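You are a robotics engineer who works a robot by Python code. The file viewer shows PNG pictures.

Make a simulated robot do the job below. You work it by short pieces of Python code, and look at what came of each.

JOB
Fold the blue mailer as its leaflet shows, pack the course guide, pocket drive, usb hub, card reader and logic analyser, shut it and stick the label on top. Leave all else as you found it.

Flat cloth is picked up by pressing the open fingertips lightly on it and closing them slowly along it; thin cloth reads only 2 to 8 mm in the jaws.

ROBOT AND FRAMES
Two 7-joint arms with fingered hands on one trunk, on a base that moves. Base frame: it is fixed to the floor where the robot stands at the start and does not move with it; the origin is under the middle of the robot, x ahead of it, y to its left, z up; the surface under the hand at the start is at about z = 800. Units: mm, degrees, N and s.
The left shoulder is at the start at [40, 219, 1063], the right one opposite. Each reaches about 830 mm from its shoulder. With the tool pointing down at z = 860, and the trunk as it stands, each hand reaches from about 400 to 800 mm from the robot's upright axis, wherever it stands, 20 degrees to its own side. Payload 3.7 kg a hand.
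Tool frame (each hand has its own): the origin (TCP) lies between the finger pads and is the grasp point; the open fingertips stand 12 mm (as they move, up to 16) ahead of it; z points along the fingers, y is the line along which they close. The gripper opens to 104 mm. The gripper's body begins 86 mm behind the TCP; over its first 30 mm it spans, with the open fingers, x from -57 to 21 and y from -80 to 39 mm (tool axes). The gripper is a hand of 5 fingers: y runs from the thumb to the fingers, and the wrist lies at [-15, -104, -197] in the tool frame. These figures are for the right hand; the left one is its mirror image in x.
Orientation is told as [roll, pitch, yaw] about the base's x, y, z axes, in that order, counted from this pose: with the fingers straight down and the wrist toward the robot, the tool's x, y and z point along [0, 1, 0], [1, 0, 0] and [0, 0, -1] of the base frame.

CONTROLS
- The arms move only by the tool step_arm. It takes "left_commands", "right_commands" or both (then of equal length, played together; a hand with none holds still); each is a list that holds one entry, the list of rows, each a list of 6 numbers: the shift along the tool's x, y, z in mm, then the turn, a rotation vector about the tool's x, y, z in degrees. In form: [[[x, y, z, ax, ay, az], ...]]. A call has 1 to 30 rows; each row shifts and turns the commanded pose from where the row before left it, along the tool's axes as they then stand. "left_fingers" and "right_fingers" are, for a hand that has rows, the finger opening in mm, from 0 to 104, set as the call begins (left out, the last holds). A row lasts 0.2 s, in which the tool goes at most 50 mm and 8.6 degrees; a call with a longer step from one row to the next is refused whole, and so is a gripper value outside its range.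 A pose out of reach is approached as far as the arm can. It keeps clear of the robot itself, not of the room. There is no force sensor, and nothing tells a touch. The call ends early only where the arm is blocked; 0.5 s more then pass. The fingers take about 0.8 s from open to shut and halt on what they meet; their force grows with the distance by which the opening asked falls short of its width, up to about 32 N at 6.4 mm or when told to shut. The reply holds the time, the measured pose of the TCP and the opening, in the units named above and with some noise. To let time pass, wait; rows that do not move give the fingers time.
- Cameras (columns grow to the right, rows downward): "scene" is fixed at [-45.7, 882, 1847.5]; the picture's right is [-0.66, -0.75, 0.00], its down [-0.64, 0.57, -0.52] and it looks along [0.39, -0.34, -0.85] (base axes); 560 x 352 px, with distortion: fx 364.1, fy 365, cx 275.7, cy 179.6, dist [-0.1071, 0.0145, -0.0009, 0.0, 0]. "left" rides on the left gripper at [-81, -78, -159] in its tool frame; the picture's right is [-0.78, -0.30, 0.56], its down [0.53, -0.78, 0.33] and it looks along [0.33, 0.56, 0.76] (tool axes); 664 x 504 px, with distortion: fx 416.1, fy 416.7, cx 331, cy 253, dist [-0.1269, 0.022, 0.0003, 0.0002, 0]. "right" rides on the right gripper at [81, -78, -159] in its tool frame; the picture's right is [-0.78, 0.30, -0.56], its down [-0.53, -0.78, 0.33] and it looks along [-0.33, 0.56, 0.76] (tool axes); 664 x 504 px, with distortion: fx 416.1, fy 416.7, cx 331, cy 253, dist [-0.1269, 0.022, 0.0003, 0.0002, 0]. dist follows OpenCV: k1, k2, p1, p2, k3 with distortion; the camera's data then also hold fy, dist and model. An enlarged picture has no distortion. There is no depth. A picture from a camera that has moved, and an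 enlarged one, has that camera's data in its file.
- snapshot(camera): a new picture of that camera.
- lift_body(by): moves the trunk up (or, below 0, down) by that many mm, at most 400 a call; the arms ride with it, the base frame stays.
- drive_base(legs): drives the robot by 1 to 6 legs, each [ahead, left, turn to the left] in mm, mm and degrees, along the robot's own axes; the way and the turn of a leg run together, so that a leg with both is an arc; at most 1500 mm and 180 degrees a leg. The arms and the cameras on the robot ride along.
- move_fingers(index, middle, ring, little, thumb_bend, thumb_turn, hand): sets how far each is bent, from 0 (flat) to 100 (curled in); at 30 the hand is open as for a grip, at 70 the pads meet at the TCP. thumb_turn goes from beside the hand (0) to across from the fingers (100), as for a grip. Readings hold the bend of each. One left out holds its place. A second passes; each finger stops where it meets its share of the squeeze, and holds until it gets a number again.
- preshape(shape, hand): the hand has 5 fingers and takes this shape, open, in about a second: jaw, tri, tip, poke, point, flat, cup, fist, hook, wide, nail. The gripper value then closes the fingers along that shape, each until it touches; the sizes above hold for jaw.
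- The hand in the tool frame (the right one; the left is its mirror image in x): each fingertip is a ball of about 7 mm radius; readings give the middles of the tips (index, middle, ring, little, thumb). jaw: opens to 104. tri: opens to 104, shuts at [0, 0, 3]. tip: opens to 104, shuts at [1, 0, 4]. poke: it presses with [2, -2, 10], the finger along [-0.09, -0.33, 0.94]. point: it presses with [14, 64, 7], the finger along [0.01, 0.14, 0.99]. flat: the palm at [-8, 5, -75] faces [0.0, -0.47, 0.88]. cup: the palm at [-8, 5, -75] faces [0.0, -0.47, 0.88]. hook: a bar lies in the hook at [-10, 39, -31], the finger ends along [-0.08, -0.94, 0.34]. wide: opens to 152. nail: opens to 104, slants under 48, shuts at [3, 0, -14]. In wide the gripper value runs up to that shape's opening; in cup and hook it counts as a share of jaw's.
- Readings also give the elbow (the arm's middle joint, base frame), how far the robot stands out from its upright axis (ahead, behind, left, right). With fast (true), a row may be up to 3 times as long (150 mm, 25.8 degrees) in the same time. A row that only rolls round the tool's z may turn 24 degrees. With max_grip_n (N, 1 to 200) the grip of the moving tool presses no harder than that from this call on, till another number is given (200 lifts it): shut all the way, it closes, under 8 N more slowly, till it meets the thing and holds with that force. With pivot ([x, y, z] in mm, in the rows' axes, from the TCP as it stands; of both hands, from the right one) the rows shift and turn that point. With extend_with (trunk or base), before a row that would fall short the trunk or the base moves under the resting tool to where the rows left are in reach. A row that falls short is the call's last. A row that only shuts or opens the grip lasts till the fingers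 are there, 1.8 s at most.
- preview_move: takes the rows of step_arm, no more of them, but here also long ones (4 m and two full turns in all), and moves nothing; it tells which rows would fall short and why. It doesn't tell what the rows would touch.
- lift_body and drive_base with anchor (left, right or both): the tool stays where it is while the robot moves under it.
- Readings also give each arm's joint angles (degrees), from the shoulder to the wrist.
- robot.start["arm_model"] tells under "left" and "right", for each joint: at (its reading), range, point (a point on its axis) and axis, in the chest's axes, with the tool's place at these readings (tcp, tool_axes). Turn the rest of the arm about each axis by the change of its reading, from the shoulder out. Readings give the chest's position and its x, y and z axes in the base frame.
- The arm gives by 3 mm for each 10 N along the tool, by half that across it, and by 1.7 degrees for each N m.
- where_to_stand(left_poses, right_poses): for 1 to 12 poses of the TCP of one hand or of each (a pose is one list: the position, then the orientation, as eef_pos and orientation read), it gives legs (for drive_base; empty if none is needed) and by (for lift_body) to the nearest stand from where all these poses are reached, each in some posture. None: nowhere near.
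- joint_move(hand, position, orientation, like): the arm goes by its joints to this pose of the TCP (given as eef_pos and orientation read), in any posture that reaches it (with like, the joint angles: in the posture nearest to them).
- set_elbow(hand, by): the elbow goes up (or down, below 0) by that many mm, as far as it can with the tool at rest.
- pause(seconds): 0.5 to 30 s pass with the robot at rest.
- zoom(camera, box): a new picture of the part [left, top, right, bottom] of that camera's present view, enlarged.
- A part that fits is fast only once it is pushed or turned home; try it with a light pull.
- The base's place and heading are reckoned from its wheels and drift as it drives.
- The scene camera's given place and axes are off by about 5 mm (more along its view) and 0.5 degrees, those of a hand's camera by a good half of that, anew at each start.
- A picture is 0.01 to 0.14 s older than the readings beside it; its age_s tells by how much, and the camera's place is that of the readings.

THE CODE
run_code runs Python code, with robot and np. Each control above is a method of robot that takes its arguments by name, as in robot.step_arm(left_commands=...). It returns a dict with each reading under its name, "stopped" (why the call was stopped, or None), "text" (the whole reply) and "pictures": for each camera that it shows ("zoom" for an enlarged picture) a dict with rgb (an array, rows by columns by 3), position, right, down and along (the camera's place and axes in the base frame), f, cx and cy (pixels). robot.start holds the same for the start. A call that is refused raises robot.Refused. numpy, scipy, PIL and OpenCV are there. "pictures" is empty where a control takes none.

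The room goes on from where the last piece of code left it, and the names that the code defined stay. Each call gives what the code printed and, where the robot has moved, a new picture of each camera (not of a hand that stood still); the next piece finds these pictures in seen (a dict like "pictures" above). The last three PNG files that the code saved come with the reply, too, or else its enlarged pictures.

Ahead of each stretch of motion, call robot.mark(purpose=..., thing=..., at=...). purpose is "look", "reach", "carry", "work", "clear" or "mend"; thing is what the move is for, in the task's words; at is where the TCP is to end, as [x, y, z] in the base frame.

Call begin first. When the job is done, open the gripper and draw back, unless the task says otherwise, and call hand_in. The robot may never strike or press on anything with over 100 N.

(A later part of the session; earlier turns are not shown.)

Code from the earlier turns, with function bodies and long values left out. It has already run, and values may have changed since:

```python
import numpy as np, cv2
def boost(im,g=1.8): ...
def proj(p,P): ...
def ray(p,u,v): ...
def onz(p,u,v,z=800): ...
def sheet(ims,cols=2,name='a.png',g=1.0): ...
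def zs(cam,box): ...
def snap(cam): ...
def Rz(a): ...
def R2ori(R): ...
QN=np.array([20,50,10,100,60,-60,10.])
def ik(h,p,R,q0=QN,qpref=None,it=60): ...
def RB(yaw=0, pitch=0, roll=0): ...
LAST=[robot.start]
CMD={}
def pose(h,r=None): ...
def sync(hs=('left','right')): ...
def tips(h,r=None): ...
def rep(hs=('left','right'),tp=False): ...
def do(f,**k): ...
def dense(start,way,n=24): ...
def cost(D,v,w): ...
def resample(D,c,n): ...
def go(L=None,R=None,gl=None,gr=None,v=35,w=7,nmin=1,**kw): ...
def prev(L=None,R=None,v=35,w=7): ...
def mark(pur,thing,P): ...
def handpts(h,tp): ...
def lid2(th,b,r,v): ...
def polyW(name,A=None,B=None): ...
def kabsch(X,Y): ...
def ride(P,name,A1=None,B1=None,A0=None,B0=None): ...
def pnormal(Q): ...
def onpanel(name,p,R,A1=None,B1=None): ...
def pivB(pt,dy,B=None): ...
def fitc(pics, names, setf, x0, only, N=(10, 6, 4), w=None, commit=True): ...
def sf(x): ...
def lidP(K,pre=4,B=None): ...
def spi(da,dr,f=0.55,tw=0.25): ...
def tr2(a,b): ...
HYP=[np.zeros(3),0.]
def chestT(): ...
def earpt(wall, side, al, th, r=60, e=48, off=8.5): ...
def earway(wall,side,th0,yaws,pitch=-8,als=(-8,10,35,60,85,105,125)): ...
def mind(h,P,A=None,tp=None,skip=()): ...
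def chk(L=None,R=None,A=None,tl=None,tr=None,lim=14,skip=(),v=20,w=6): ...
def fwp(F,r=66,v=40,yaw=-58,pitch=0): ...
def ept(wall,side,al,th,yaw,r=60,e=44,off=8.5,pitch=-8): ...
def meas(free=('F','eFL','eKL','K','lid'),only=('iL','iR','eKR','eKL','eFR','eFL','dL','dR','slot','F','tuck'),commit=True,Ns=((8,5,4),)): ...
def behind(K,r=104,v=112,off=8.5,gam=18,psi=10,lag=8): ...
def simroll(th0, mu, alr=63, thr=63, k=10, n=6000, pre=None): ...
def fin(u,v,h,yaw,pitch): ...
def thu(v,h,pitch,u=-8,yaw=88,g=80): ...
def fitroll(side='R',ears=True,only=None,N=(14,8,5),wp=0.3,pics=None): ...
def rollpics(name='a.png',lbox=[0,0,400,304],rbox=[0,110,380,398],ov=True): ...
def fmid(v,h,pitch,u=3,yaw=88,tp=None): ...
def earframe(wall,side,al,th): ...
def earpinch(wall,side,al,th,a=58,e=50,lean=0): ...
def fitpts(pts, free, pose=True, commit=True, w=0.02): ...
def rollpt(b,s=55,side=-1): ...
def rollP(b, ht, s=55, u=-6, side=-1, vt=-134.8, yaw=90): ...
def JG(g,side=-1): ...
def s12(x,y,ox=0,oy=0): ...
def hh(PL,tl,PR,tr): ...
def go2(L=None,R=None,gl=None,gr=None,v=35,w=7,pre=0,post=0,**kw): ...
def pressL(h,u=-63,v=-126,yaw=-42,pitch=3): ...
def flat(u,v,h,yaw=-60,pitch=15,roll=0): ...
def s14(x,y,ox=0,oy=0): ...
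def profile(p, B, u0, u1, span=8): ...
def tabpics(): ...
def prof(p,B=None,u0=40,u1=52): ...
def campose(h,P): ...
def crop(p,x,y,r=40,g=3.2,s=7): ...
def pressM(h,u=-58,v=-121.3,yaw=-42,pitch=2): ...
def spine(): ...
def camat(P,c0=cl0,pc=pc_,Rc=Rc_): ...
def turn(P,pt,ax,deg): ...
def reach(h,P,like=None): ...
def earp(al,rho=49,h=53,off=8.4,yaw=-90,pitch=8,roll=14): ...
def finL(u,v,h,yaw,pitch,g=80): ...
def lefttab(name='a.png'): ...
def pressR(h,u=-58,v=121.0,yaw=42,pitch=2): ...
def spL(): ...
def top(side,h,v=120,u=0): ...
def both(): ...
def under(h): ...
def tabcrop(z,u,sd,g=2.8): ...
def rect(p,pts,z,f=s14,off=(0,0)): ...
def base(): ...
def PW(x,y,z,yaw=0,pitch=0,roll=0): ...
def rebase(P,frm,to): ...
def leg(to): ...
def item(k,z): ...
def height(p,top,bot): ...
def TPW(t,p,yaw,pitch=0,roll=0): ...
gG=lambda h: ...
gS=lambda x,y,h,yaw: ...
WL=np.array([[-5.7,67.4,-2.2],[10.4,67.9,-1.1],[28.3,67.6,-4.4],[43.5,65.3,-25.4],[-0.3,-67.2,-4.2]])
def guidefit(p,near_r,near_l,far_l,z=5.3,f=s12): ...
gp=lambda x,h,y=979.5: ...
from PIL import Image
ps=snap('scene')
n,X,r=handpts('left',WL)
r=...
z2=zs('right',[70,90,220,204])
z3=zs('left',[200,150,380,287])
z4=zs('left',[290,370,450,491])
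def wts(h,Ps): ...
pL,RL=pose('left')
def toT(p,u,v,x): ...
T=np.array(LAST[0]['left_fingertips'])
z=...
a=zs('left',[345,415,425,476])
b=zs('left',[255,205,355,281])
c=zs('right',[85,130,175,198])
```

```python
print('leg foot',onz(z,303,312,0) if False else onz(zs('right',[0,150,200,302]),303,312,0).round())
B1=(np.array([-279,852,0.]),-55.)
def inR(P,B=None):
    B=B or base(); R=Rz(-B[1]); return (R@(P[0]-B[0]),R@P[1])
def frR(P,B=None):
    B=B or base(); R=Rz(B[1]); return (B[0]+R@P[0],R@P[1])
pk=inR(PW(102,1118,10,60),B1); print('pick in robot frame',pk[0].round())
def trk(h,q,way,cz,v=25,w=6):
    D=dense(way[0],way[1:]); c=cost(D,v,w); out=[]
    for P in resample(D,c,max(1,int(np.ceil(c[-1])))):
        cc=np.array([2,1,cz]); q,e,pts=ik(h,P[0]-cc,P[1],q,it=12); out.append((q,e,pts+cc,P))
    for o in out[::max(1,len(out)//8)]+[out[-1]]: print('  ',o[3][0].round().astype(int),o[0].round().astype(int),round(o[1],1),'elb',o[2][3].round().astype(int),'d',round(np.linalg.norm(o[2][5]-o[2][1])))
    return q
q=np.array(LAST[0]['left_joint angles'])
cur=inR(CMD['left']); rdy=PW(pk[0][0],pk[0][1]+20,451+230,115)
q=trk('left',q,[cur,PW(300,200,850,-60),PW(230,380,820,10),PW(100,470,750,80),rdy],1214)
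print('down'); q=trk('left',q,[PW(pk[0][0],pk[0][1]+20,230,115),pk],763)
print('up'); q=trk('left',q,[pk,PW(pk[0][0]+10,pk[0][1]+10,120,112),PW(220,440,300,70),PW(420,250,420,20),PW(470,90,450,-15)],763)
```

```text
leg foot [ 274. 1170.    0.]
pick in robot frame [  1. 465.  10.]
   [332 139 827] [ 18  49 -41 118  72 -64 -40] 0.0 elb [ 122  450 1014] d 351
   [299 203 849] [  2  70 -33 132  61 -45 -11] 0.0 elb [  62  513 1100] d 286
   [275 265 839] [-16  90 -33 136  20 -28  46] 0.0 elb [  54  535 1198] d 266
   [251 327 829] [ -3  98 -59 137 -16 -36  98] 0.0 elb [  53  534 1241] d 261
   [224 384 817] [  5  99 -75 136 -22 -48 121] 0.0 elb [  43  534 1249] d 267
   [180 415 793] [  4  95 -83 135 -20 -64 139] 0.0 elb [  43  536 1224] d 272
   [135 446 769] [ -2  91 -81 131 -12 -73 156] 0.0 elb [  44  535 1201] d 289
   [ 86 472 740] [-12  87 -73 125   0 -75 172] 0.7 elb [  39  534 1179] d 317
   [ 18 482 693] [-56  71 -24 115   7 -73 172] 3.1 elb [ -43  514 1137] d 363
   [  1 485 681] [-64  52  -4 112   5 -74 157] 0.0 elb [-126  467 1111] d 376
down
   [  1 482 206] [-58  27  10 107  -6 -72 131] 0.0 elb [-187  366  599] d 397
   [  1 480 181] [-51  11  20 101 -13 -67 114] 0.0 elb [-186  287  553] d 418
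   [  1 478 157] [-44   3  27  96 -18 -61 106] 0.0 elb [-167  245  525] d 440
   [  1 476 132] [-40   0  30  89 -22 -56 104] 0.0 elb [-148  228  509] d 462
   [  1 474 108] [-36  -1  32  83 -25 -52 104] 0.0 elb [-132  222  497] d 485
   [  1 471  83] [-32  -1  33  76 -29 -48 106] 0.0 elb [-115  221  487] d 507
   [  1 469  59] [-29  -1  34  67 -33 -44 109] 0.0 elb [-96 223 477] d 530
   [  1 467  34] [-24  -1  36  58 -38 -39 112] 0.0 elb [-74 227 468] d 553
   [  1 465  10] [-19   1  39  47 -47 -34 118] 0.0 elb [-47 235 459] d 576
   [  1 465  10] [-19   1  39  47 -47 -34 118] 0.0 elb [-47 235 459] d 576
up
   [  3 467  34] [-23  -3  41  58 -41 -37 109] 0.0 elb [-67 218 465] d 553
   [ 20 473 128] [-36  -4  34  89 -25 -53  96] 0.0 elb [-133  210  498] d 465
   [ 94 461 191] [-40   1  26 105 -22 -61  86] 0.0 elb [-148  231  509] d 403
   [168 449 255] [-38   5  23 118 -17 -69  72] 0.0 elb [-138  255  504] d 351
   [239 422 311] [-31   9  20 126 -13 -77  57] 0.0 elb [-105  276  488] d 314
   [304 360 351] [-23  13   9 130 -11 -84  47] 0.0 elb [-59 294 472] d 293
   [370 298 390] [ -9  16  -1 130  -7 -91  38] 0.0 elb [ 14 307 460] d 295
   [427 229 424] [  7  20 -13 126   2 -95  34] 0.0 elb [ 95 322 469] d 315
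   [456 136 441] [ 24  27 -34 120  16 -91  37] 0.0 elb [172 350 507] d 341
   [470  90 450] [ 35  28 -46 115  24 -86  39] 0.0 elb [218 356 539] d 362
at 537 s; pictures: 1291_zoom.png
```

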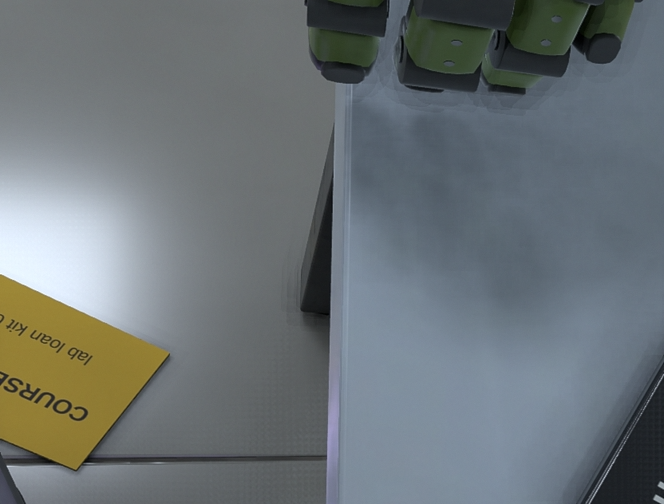

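```python
q=np.array(LAST[0]['left_joint angles'])
wayR=[PW(350,180,860,-80),PW(390,350,850,-35),PW(330,500,780,20),PW(170,560,680,75),PW(10,510,620,115)]
q=trk('left',q,[cur]+wayR,1214)
print('down'); q=trk('left',q,[PW(10,510,620-451,115),pk],763)
wayL=[frR(P) for P in wayR]
prev(L=wayL,v=45,w=8.4)
print([P[0].round() for P in wayL])
```

```text
[344 143 835] [ 21  49 -41 115  76 -67 -44] 0.0 elb [ 135  448 1017] d 362
   [362 229 857] [ 17  66 -36 117  82 -54 -35] 0.0 elb [  98  502 1085] d 353
   [383 319 852] [  7  78 -32 113  81 -37 -20] 0.0 elb [  67  526 1141] d 371
   [373 393 830] [ -2  88 -36 112  59 -20  19] 0.0 elb [  57  535 1194] d 377
   [347 458 800] [  0  92 -48 109  13 -21  83] 0.0 elb [  54  535 1211] d 386
   [306 509 765] [  1  91 -59 107  -1 -33 115] 0.0 elb [  52  535 1203] d 396
   [236 535 721] [ -5  87 -62 105  -3 -47 137] 0.0 elb [  47  534 1180] d 402
   [166 559 679] [-21  80 -50  99   4 -54 150] 0.0 elb [  28  527 1144] d 426
   [ 77 531 645] [-48  58 -15  99   3 -64 147] 0.0 elb [ -73  486 1087] d 428
   [ 10 510 620] [-46  12  24  95 -12 -64 110] 0.0 elb [-168  294  988] d 441
down
   [  9 504 146] [-41   5  30  90 -17 -59 103] 0.0 elb [-151  257  513] d 459
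   [  7 497 124] [-37   2  33  85 -21 -55 101] 0.0 elb [-134  238  499] d 478
   [  6 491 101] [-33   0  34  79 -25 -50 102] 0.0 elb [-119  230  489] d 497
   [  5 484  78] [-30  -1  35  72 -29 -46 104] 0.0 elb [-104  227  481] d 516
   [  3 478  55] [-27  -1  36  65 -33 -42 107] 0.0 elb [-87 226 473] d 536
   [  2 471  33] [-23  -1  38  57 -39 -38 111] 0.0 elb [-68 227 466] d 555
   [  1 465  10] [-18   0  41  47 -48 -33 118] 0.0 elb [-45 232 458] d 576
   [  1 465  10] [-18   0  41  47 -48 -33 118] 0.0 elb [-45 232 458] d 576
PREVIEW 25 every row is in reach
left fingertips at the last pose, as now bent (base frame): [[-111.0, 1420.0, 616.0], [-126.0, 1413.0, 616.0], [-141.0, 1406.0, 620.0], [-155.0, 1399.0, 636.0], [-72.0, 1320.0, 617.0]]
[array([ 245., 1037.,  860.]), array([ 285., 1207.,  850.]), array([ 226., 1357.,  780.]), array([  66., 1417.,  680.]), array([ -94., 1368.,  620.])]
at 537 s; pictures: scene
```

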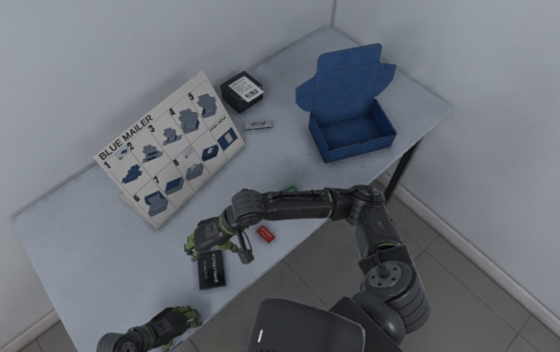

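```python
print('table left edge',onz(ps,12,217,801.7).round(),onz(ps,78,351,801.7).round())
wayR=[PW(350,180,865,-80),PW(390,350,865,-35),PW(330,500,835,20),PW(170,550,720,75),PW(5,478,630,115)]
wayL=[frR(P) for P in wayR]
mark('mend','course guide',wayL[-1])
go(L=wayL,gl=124,v=45,w=8.4,max_grip_n=24)
rep()
print(LAST[0]['stands out'])
```

```text
table left edge [ 928. 1226.  802.] [ 392. 1235.  802.]
t 543.8 stopped None chest [-105.4, 861.1, 1213.5]
left B [-954.2  875.7 -172.4] err [-1.   2.5 -0.7] 0.3 gap 123.9 q [-42  61 -34 102   8 -70 173] elbow [-164 1350 1080]
right B [-345.4  554.6  129.4] err [-2.2  1.2  2.4] 0.1 gap 102.3 q [ 45  38 -52 117  59 -73   4] elbow [ 126  457 1040]
[496.0, 307.0, 568.0, 478.0]
at 544 s; pictures: scene, left
```

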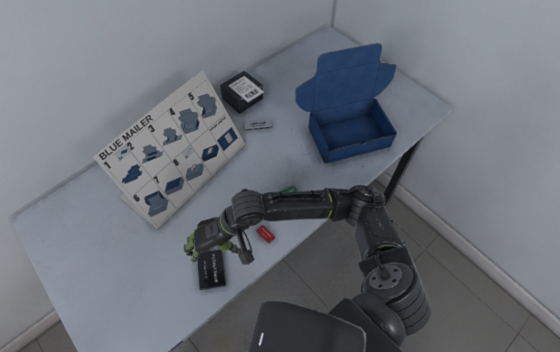

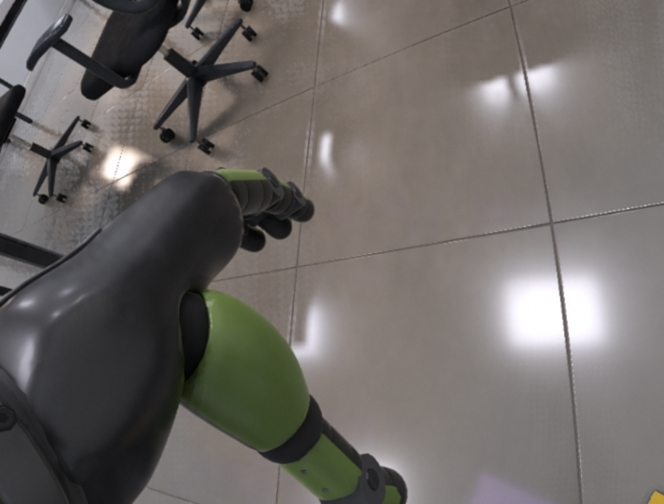

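```python
pl=snap('left'); print([onz(pl,u,v,0).round()[:2] for u,v in[(660,5),(660,250),(660,500),(400,5),(205,145)]])
lg=leg(B1); print(lg)
mark('mend','course guide',rebase(CMD['left'],base(),B1))
r=do(robot.drive_base,legs=[lg]); sync(); print(base(), r['stopped']); rep(); print(r['left_eef_pos'],r['left_orientation'],r['right_eef_pos'],r['stands out'])
```

```text
[array([ 253., 2090.]), array([ 122., 1564.]), array([  63., 1185.]), array([-341., 2447.]), array([-1156.,  2220.])]
[-156.38406093887386, -88.67392154108722, -54.8]
(array([-284.7,  847.6,    0. ]), -54.4) None
t 546.8 stopped None chest [-281.1, 854.9, 1213.3]
left B [-675.7  774.2 -172.8] err [0. 0. 0.] 0.0 gap 123.9 q [-42  61 -34 102   8 -70 173] elbow [  82 1186 1080]
right B [-580.4   92.5  128.9] err [0. 0. 0.] 0.0 gap 102.3 q [ 45  38 -52 117  59 -73   4] elbow [-474  433 1041]
[109.8, 1128.6, 628.9] [-0.2, 0.2, 60.4] [-93.1, 470.8, 930.6] [497.0, 307.0, 569.0, 478.0]
at 547 s; pictures: scene, right, left
```

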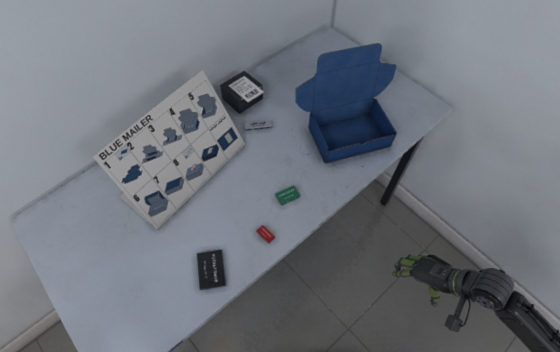

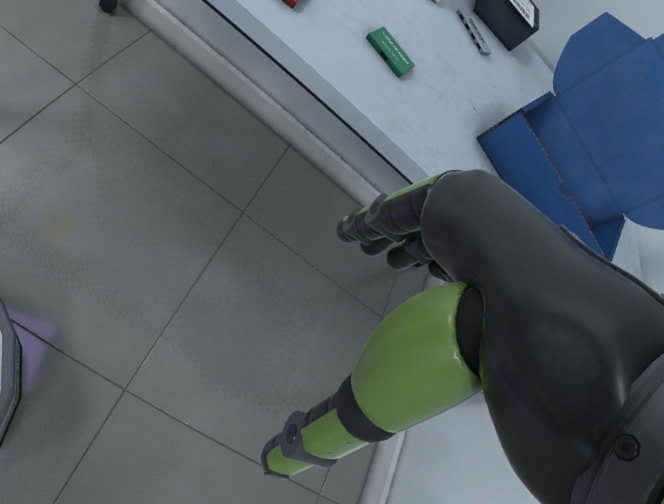

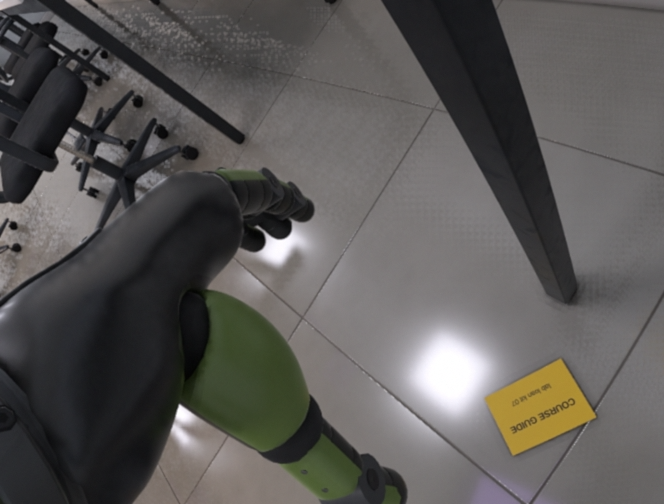

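```python
pl=snap('left'); Cg=np.array([onz(pl,u,v,5) for u,v in[(485,397),(561,357),(598,417),(513,456)]]); print(Cg.round(),Cg.mean(0).round())
print('leg',onz(pl,567,304,0).round(),onz(pl,578,284,0).round(),onz(pl,546,294,0).round())
mark('mend','course guide',CMD['left'][0]-[0,0,450])
r=do(robot.lift_body,by=-400); print(r['stopped'],r['trunk travel left (down, up)'])
if not r['stopped']:
    r=do(robot.lift_body,by=float(r['trunk travel left (down, up)'][0])+1)
sync(); rep(); print(r['left_eef_pos'],r['left_orientation'],r['right_eef_pos'],r['stands out'],r['trunk travel left (down, up)'],r['chest axes'],base())
```

```text
[[  59. 1201.    5.]
 [ 188. 1131.    5.]
 [ 136. 1037.    5.]
 [   5. 1110.    5.]] [  97. 1120.    5.]
leg [ 273. 1168.    0.] [ 313. 1169.    0.] [ 272. 1208.    0.]
None [-50.0, 421.0]
t 553.4 stopped None chest [-283.9, 855.7, 765.4]
left B [-676.6  772.9 -619.7] err [0. 0. 0.] 0.0 gap 123.9 q [-42  61 -34 101   8 -70 173] elbow [  83 1187  631]
right B [-581.9   94.1 -320. ] err [0. 0. 0.] 0.0 gap 102.3 q [ 45  38 -52 117  59 -72   4] elbow [-474  431  593]
[108.5, 1127.8, 182.0] [-0.3, 0.2, 60.4] [-93.8, 472.9, 481.7] [495.0, 479.0, 567.0, 479.0] [-1.0, 470.0] [[0.583, -0.8125, 0.0013], [0.8125, 0.583, -0.001], [0.0001, 0.0016, 1.0]] (array([-284.7,  847.7,    0. ]), -54.4)
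at 553 s; pictures: scene, right, left
```

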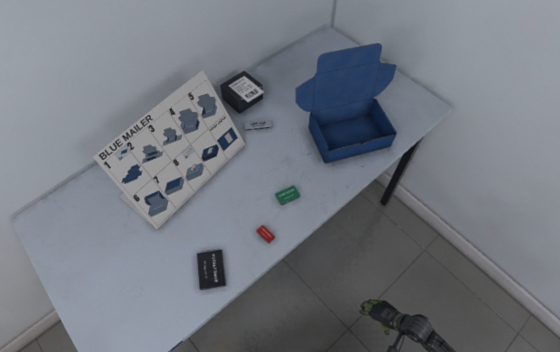

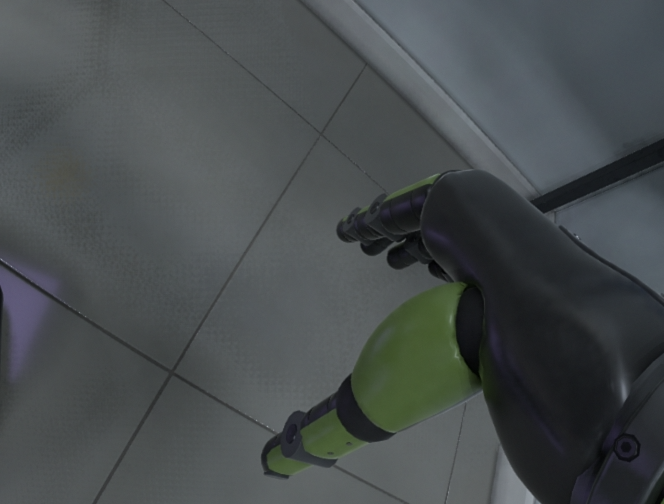

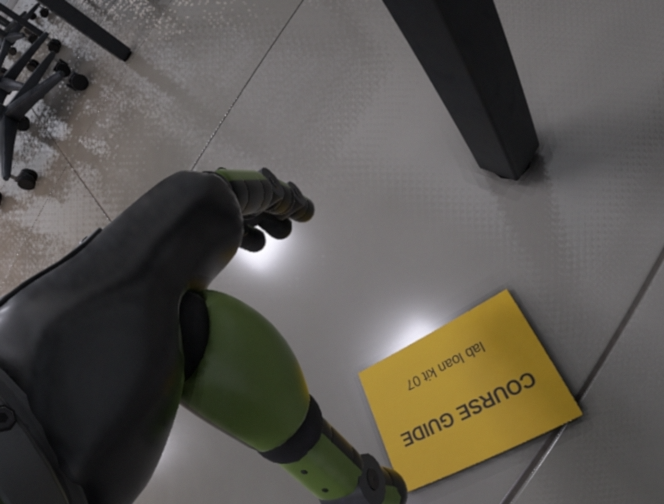

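```python
zg=zs('left',[330,275,620,495]); Image.fromarray(zg['rgb']).save('a.png')
def yellowquad(p):
    im=p['rgb'].astype(float); m=((im[...,0]-im[...,2])>55)&(im[...,0]>im[...,1]*1.08)
    m=cv2.morphologyEx(m.astype(np.uint8),cv2.MORPH_CLOSE,np.ones((7,7),np.uint8))
    cs,_=cv2.findContours(m,cv2.RETR_EXTERNAL,cv2.CHAIN_APPROX_NONE); c=max(cs,key=cv2.contourArea)[:,0]
    return c
c=yellowquad(zg); Pw=np.array([onz(zg,u,v,5) for u,v in c[::3]])
rc=cv2.minAreaRect(Pw[:,:2].astype(np.float32)); print(rc, cv2.boxPoints(rc).round(1))
prev(L=[PW(100,1120,60,60.5),PW(100,1120,5,60.5)],v=20)
print(LAST[0]['left_fingertips'])
```

```text
((92.87162017822266, 1119.3994140625), (104.81238555908203, 150.91799926757812), 60.802146911621094) [[   1.4 1110.5]
 [ 133.2 1036.8]
 [ 184.3 1128.3]
 [  52.6 1202. ]]
PREVIEW 9 every row is in reach
left fingertips at the last pose, as now bent (base frame): [[140.0, 1178.0, 7.0], [126.0, 1186.0, 6.0], [112.0, 1195.0, 9.0], [96.0, 1199.0, 30.0], [67.0, 1060.0, 8.0]]
[[-5.6, 68.9, -2.7], [11.0, 69.3, -1.8], [28.0, 70.2, -5.1], [43.0, 66.2, -26.1], [0.0, -69.5, -3.8]]
at 553 s; pictures: scene, a.png
```

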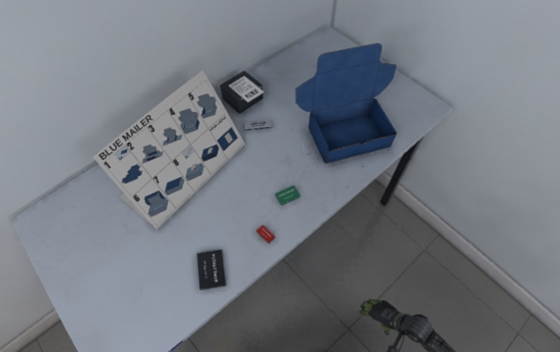

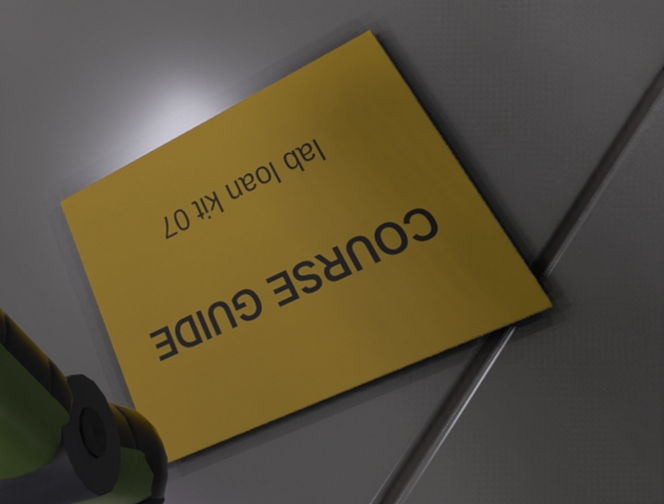

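```python
GC=np.array([93,1119.5]); GY=60.8
HOL=PW(450,70,440,-10)
xL=HOL[1][:,0]
HOR=(HOL[0]-52*xL+[0,0,-5],RB(80,90)); WAITR=(HOR[0]-60*xL,HOR[1])
qr=np.array(LAST[0]['right_joint angles']); print(inR(CMD['right'])[0].round())
qr=trk('right',qr,[inR(CMD['right']),WAITR,HOR],765)
prev(R=[frR(WAITR),frR(HOR)])
ql=np.array(LAST[0]['left_joint angles']); pk=inR(PW(*GC,10,GY)); print(pk[0])
ql=trk('left',ql,[inR(CMD['left']),pk],765)
wayUp=[PW(pk[0][0]+5,pk[0][1]+5,90,113),PW(190,450,250,80),PW(380,290,390,30),HOL]
ql=trk('left',ql,[pk]+wayUp,765,v=45,w=8)
print([frR(P)[0].round() for P in wayUp])
prev(L=[frR(pk)]+[frR(P) for P in wayUp],v=45,w=8)
```

```text
[416. -63. 482.]
   [417 -62 479] [ 43  41 -53 119  59 -64   3] 0.0 elb [ 219 -417  590] d 346
   [419 -59 473] [ 36  46 -51 118  65 -48  -7] 0.0 elb [ 187 -438  585] d 350
   [421 -56 467] [ 29  48 -49 114  81 -33 -27] 0.0 elb [ 161 -447  578] d 366
   [422 -53 461] [ 17  43 -38 108 105 -33 -59] 0.0 elb [ 128 -428  541] d 393
   [424 -50 455] [  6  27 -18  99 111 -51 -78] 0.0 elb [  91 -356  482] d 429
   [426 -47 449] [  5  13  -6  87 114 -68 -90] 0.0 elb [  86 -286  458] d 469
   [428 -44 443] [   8    5    0   73  119  -82 -100] 0.0 elb [ 105 -249  455] d 513
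   [430 -41 437] [  14    1    3   56  124  -95 -110] 0.0 elb [ 139 -227  463] d 558
   [437  -6 435] [  18   -3    2   47  124  -97 -116] 0.0 elb [ 159 -205  471] d 575
   [441  19 435] [  20   -5    1   45  123  -96 -118] 0.0 elb [ 166 -193  474] d 579
PREVIEW 15 every row is in reach
right fingertips at the last pose, as now bent (base frame): [[-12.0, 504.0, 491.0], [-4.0, 489.0, 494.0], [1.0, 473.0, 494.0], [-10.0, 452.0, 490.0], [-11.0, 498.0, 376.0]]
[ -1.13294102 465.32918074  10.        ]
   [  1 480 157] [-50  41 -11  95  -2 -68 151] 0.0 elb [-131  424  596] d 442
   [  0 478 133] [-47  24   4  89 -11 -63 133] 0.0 elb [-158  347  554] d 464
   [  0 475 108] [-42  12  14  82 -19 -57 122] 0.0 elb [-149  291  522] d 486
   [  0 473  84] [-36   6  22  75 -25 -51 117] 0.0 elb [-129  260  501] d 509
   [  0 470  59] [-31   3  26  67 -30 -46 115] 0.0 elb [-105  245  485] d 532
   [ -1 468  35] [-25   2  31  57 -36 -40 117] 0.0 elb [-79 240 473] d 555
   [ -1 465  10] [-20   2  35  46 -45 -34 122] 0.0 elb [-49 243 462] d 578
   [ -1 465  10] [-20   2  35  46 -45 -34 122] 0.0 elb [-49 243 462] d 578
   [  2 468  54] [-27  -2  37  65 -36 -41 107] 0.0 elb [-87 217 475] d 536
   [ 44 466 125] [-35  -3  31  88 -27 -52  96] 0.0 elb [-126  214  496] d 467
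   [112 459 183] [-37   2  24 102 -23 -61  87] 0.0 elb [-136  237  503] d 414
   [179 451 241] [-35   7  21 113 -18 -69  75] 0.0 elb [-124  263  498] d 370
   [240 408 287] [-32  10  14 122 -17 -75  64] 0.0 elb [-106  279  491] d 332
   [299 358 331] [-24  14   7 127 -14 -81  53] 0.0 elb [-67 298 478] d 307
   [359 308 375] [-12  18  -1 129  -8 -88  43] 0.0 elb [ -3 314 466] d 300
   [397 236 402] [ -1  18 -12 128  -4 -93  36] 0.0 elb [ 53 312 463] d 303
   [424 153 421] [  9  16 -24 125   0 -95  33] 0.0 elb [110 299 467] d 320
   [450  70 440] [ 23  15 -37 117   9 -93  32] 0.0 elb [179 289 489] d 354
   [450  70 440] [ 23  15 -37 117   9 -93  32] 0.0 elb [179 289 489] d 354
[array([ 100., 1118.,   90.]), array([192., 955., 250.]), array([172., 708., 390.]), array([ 34., 523., 440.])]
PREVIEW 23 every row is in reach
left fingertips at the last pose, as now bent (base frame): [[60.0, 458.0, 440.0], [75.0, 465.0, 439.0], [90.0, 471.0, 442.0], [103.0, 482.0, 463.0], [5.0, 586.0, 442.0]]
at 553 s; pictures: scene
```

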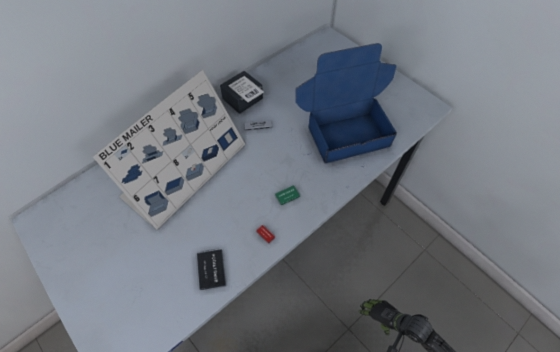

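```python
HOL=PW(450,70,520,-10); xL=HOL[1][:,0]
HOR=(HOL[0]-52*xL+[0,0,-5],RB(80,90)); WAITR=(HOR[0]-65*xL,HOR[1])
Lh=PW(*GC,24,GY,1)
mark('mend','course guide',Lh)
go(L=[PW(*GC,70,GY,1),Lh],R=[frR(WAITR)],gl=114,gr=60,v=25,w=8)
rep(tp=False); print(pose('left')[0],tips('left').round(1),LAST[0]['left_fingertips'])
zg=zs('left',[230,120,630,424]); Image.fromarray(boost(zg['rgb'],1.5)).save('a.png')
```

```text
t 556.9 stopped None chest [-282.8, 856.0, 764.2]
left B [-685.7  760.6 -778.2] err [ 1.4  1.8 -0.5] 0.1 gap 113.3 q [-24  27 -25  53 -11 -52 155] elbow [ -31 1110  496]
right B [-559.   101.6 -288.5] err [ 2.2 -1.2 -1.8] 0.3 gap 58.8 q [  14   13  -14   71  146  -80 -108] elbow [-438  581  465]
[  95.  1120.5   23.5] [[ 130.5 1172.8   24.6]
 [ 117.  1181.4   23.7]
 [ 103.1 1190.4   25.8]
 [  88.1 1194.2   46.9]
 [  63.8 1064.4   23.8]] [[-5.6, 63.0, 0.0], [10.4, 63.9, 0.9], [26.9, 65.1, -1.1], [41.9, 61.5, -22.3], [0.0, -64.2, -1.4]]
at 557 s; pictures: scene, right, left, a.png
```

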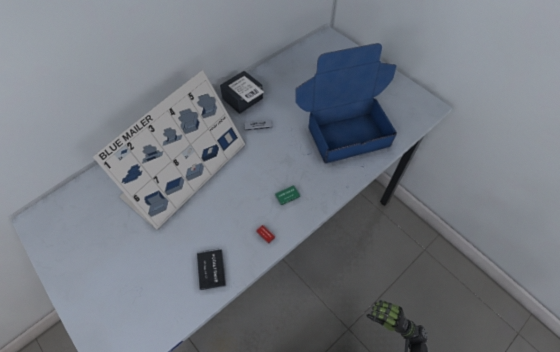

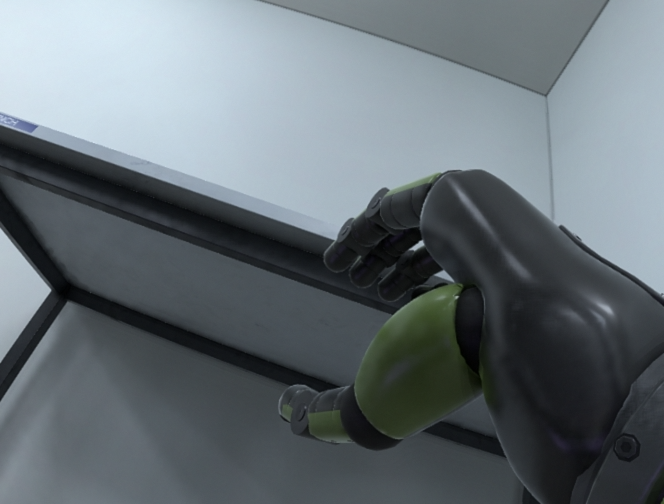

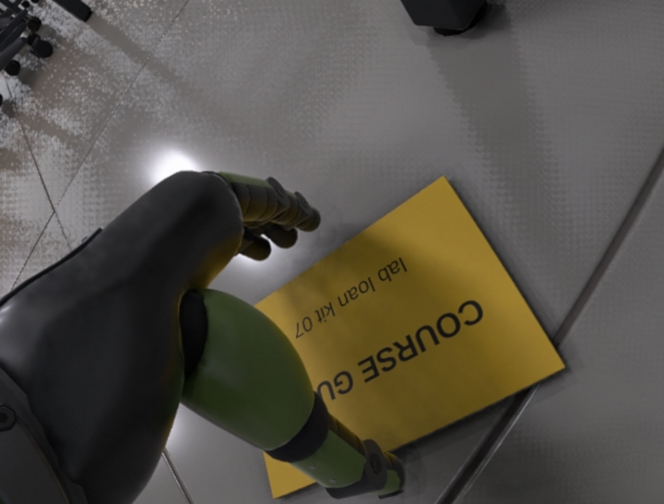

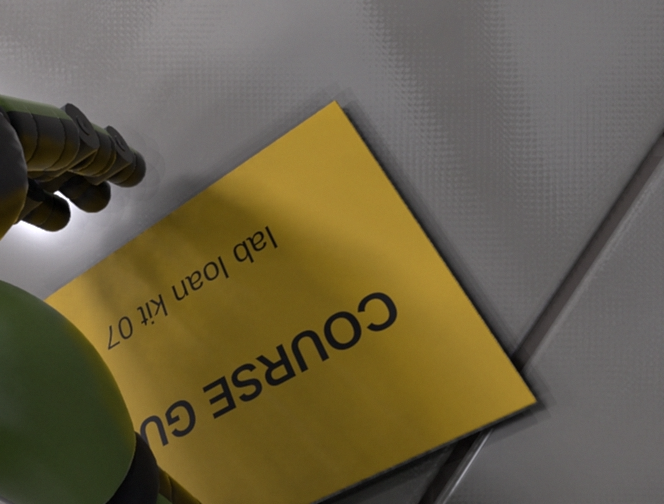

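```python
def gcorners(cam='left'):
    p=snap(cam); c=yellowquad(p); return p,c
def lines_fit(p,z):
    c=yellowquad(p); P=np.array([onz(p,u,v,z) for u,v in c]); t,R=pose('left'); T=(P-t)@R
    out={}
    a=T[(T[:,1]>45)&(T[:,0]>-65)&(T[:,0]<25)]; b=T[(T[:,1]<-45)&(T[:,0]>-68)&(T[:,0]<-22)]; e=T[(T[:,0]<-68)&(np.abs(T[:,1])<42)]
    return np.polyfit(a[:,0],a[:,1],1).round(3),np.polyfit(b[:,0],b[:,1],1).round(3),np.polyfit(e[:,1],e[:,0],1).round(3)
pl=snap('left'); print(lines_fit(pl,5))
t,R=pose('left')
for u,v in[(444,176.5),(566,368),(273,499)]: print(((onz(pl,u,v,5)-t)@R).round(1), onz(pl,u,v,5).round(1))
Tp=np.array(LAST[0]['left_fingertips']); 
za=zs('left',[225,180,345,271]); zb=zs('left',[310,420,420,503])
def circ(p,im,P,r=7,col=(255,0,0)):
    uv=proj(p,P)[0]; d=(P-p['position'])@p['along']; cv2.circle(im,tuple(uv.round().astype(int).tolist()),int(r*p['f']/d),col,1,cv2.LINE_AA)
ims=[]
for p in(za,zb):
    im=boost(p['rgb'],2).copy()
    for X in tips('left'): 
        if np.abs(proj(p,X)).max()<3000: circ(p,im,X)
    ims.append(im)
sheet(ims,2,'a.png')
```

```text
(array([-1.6000e-02,  4.7776e+01]), array([ 1.3000e-02, -5.4684e+01]), array([ 1.0000e-03, -7.4911e+01]))
[-74.8  47.7  19.2] [ 183.7 1126.1    5. ]
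[-75.1 -56.2  17.4] [ 133.4 1035.1    5. ]
[ 72.7 -55.6  17.7] [   4.5 1107.6    5. ]
at 557 s; pictures: a.png
```

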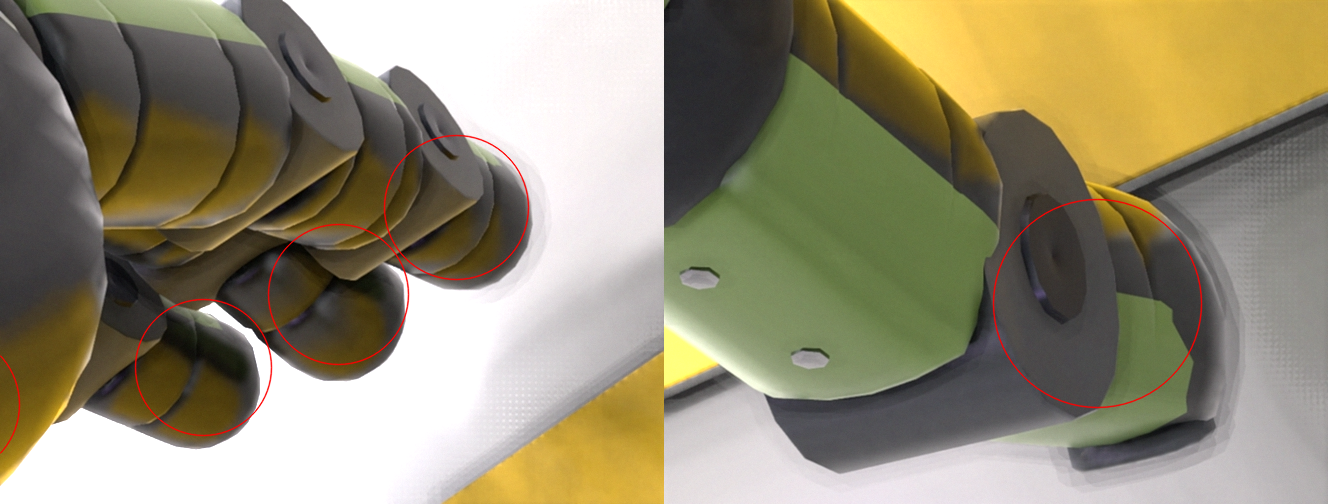

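```python
def shiftT(P,d): return (P[0]+P[1]@np.array(d,float),P[1])
def shiftW(P,d): return (P[0]+np.array(d,float),P[1])
def st(tag=''):
    p,R=pose('left'); print(tag,'t',LAST[0]['time_s'],'tcp',p.round(1),'err',(p-CMD['left'][0]).round(1),'ori',LAST[0]['left_orientation'],'gap',LAST[0]['left_finger_gap'],'\n    tipz',tips('left')[:,2].round(1),'tipsT',LAST[0]['left_fingertips'])
L1=shiftW(shiftT(CMD['left'],[-2,-2.7,0]),[0,0,-15])
mark('mend','course guide',L1)
go2(L=[shiftW(L1,[0,0,9]),L1],v=6,post=1); st('down')
go2(L=[L1],gl=98,post=5,max_grip_n=6); st('closed')
pa=zs('left',[230,120,630,424]); pb=zs('left',[300,400,437,503]); pc=zs('left',[225,170,385,291])
sheet([boost(pa['rgb'],1.4),boost(pb['rgb'],1.6),boost(pc['rgb'],1.6)],2,'a.png')
```

```text
down t 557.9 tcp [  94.4 1118.     7.7] err [ 1.   1.8 -1.3] ori [0.0, -1.0, 60.8] gap 113.3 
    tipz [ 8.8  7.9  9.9 31.1  8. ] tipsT [[-5.6, 63.0, 0.0], [10.4, 63.9, 0.9], [26.9, 65.1, -1.1], [41.9, 61.5, -22.3], [0.0, -64.2, -1.4]]
closed t 559.6 tcp [  95.9 1118.3    9.7] err [2.5 2.1 0.7] ori [-0.1, -1.3, 61.0] gap 98.3 
    tipz [ 6.9  8.3 11.7 26.6  6.9] tipsT [[-6.5, 56.2, 4.1], [10.9, 57.7, 2.7], [27.3, 53.8, -0.8], [43.1, 49.7, -15.9], [-0.1, -58.9, 1.5]]
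at 560 s; pictures: scene, right, left, a.png
```

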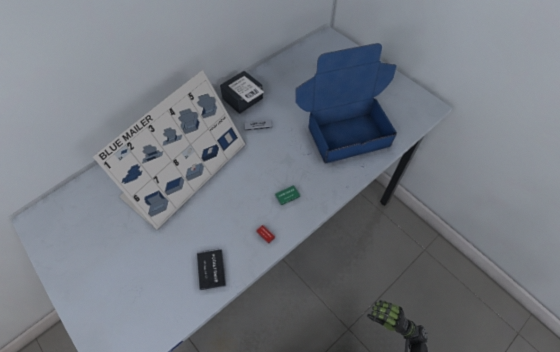

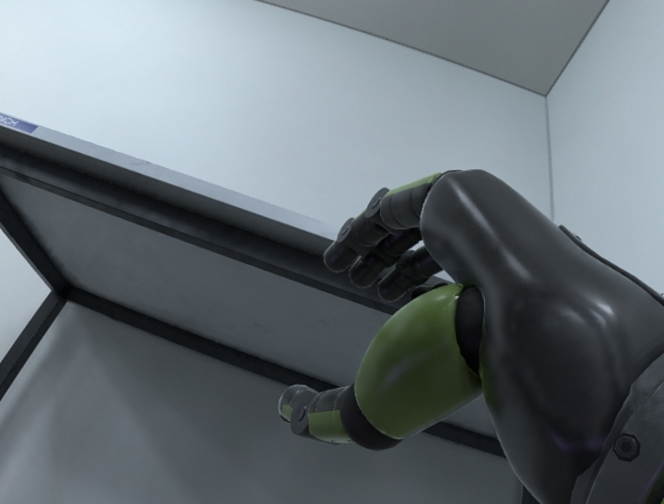

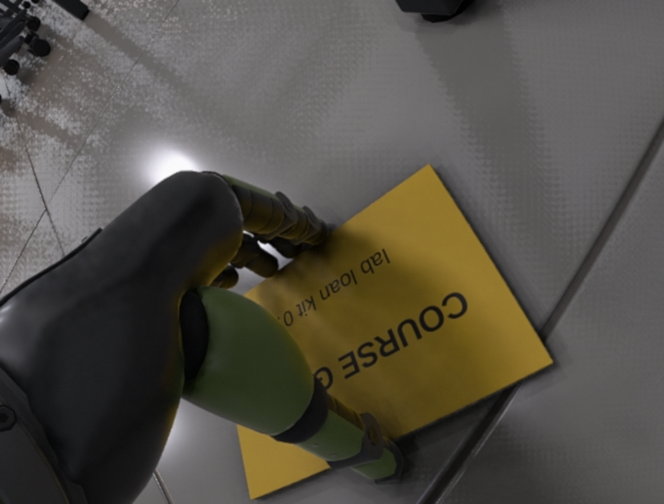

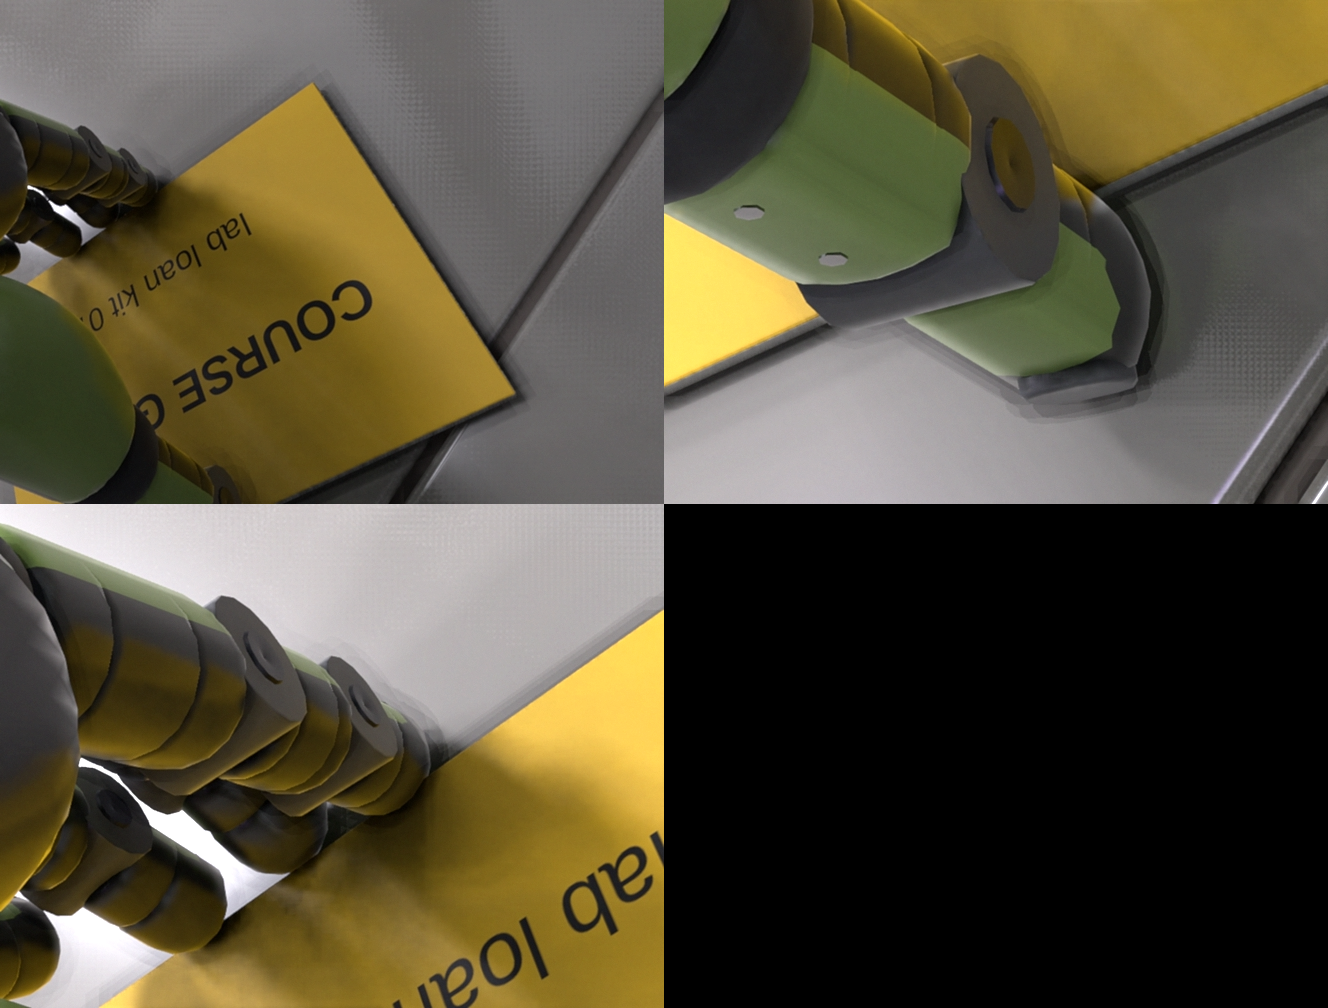

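```python
def gpose(p=None):
    # guide pose in the left tool frame from its three visible corners
    p=p or snap('left'); c=yellowquad(p).astype(float); t,R=pose('left')
    out=[]
    for d in[(0.1,-1),(1,0.1),(-0.5,1)]:
        out.append(c[np.argmax(c@np.array(d))])
    return np.array(out)
c0=gpose(); print(c0.tolist())
L2=shiftW(L1,[0,0,-7])
mark('mend','course guide',shiftW(L1,[0,0,14]))
go2(L=[L2],v=3.5,post=1); st('pressed')
L3=shiftW(L1,[0,0,15])
go2(L=[L3],v=5); st('lifted')
p1=snap('left'); print(gpose(p1).tolist())
pa=zs('left',[230,120,630,424]); pb=zs('left',[300,400,437,503]); pc=zs('left',[225,170,385,291])
p2=snap('left'); print(gpose(p2).tolist())
sheet([boost(pa['rgb'],1.4),boost(pb['rgb'],1.6),boost(pc['rgb'],1.6),p2['rgb']],2,'a.png')
```

```text
[[430.0, 165.0], [552.0, 361.0], [347.0, 407.0]]
pressed t 560.4 tcp [  96.7 1119.4    9.6] err [3.3 3.2 7.6] ori [0.1, -1.9, 61.1] gap 99.4 
    tipz [ 7.4  8.3 12.2 27.2  6.3] tipsT [[-5.8, 54.7, 4.0], [11.6, 56.6, 3.2], [27.3, 53.8, -0.8], [43.1, 49.7, -15.9], [1.3, -60.7, 1.3]]
lifted t 561.9 tcp [  94.8 1116.8   22.8] err [ 1.4  0.6 -1.2] ori [0.0, -0.8, 60.9] gap 97.3 
    tipz [19.6 19.8 23.4 39.6 19.5] tipsT [[-5.8, 54.7, 4.0], [11.0, 56.3, 3.8], [27.0, 56.6, 0.2], [42.2, 52.5, -16.1], [-0.1, -55.7, 2.5]]
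[[437.0, 173.0], [551.0, 360.0], [345.0, 406.0]]
[[437.0, 173.0], [552.0, 359.0], [345.0, 407.0]]
at 562 s; pictures: scene, right, left, a.png
```

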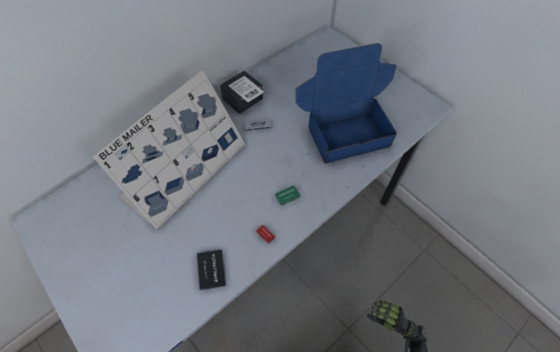

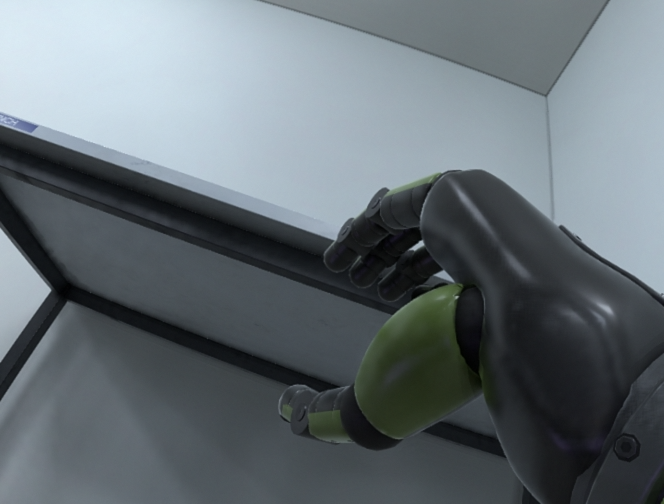

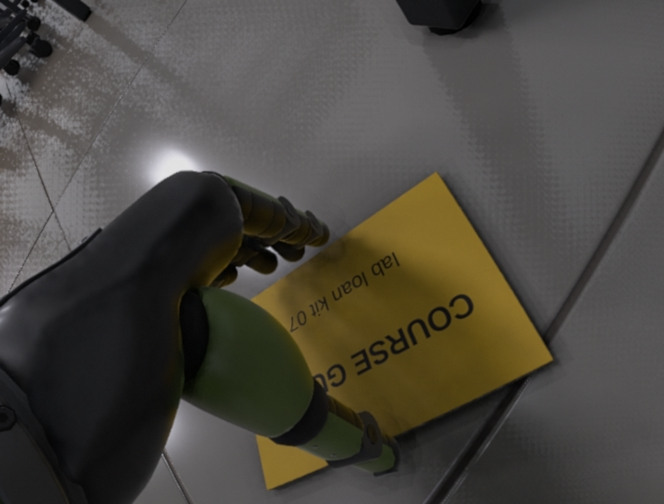

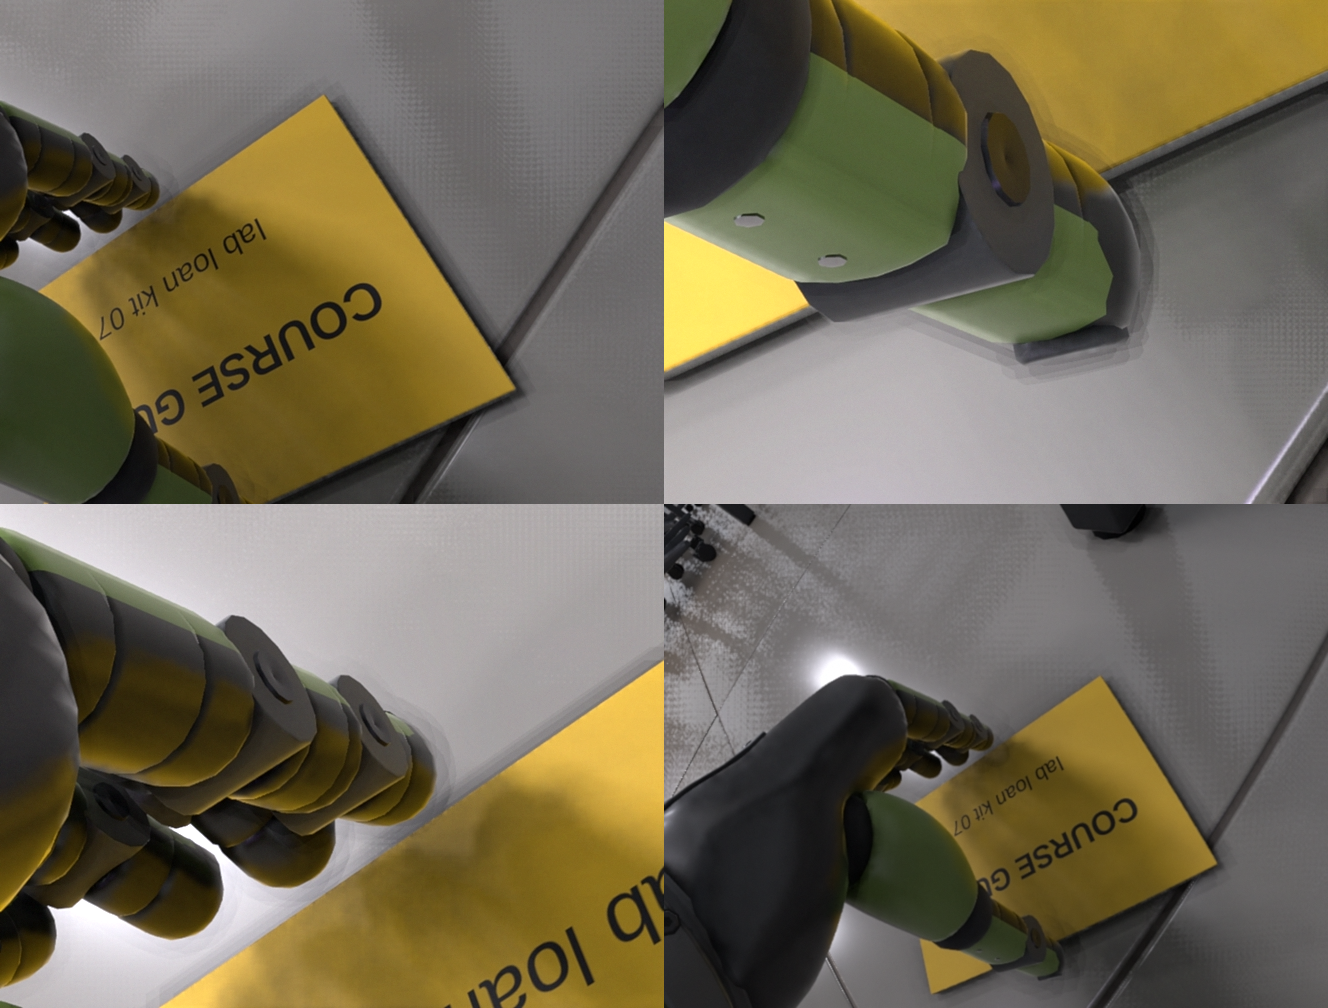

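```python
pl=snap('left')
for u,v in[(437,172.5),(552.5,359),(267,490)]: print(onz(pl,u,v,5).round(1))
t,R=pose('left')
a=zs('left',[440,340,551,424]); b=zs('left',[240,420,351,504])
sheet([boost(a['rgb'],1.8),boost(b['rgb'],1.8)],2,'a.png')
print(a['position'],pl['position'])
```

```text
[ 185.  1126.5    5. ]
[ 134.2 1036.1    5. ]
[   5.2 1108.5    5. ]
[ 125.35310577 1006.49121745  177.14951487] [ 125.35310577 1006.49121745  177.14951487]
at 562 s; pictures: a.png
```

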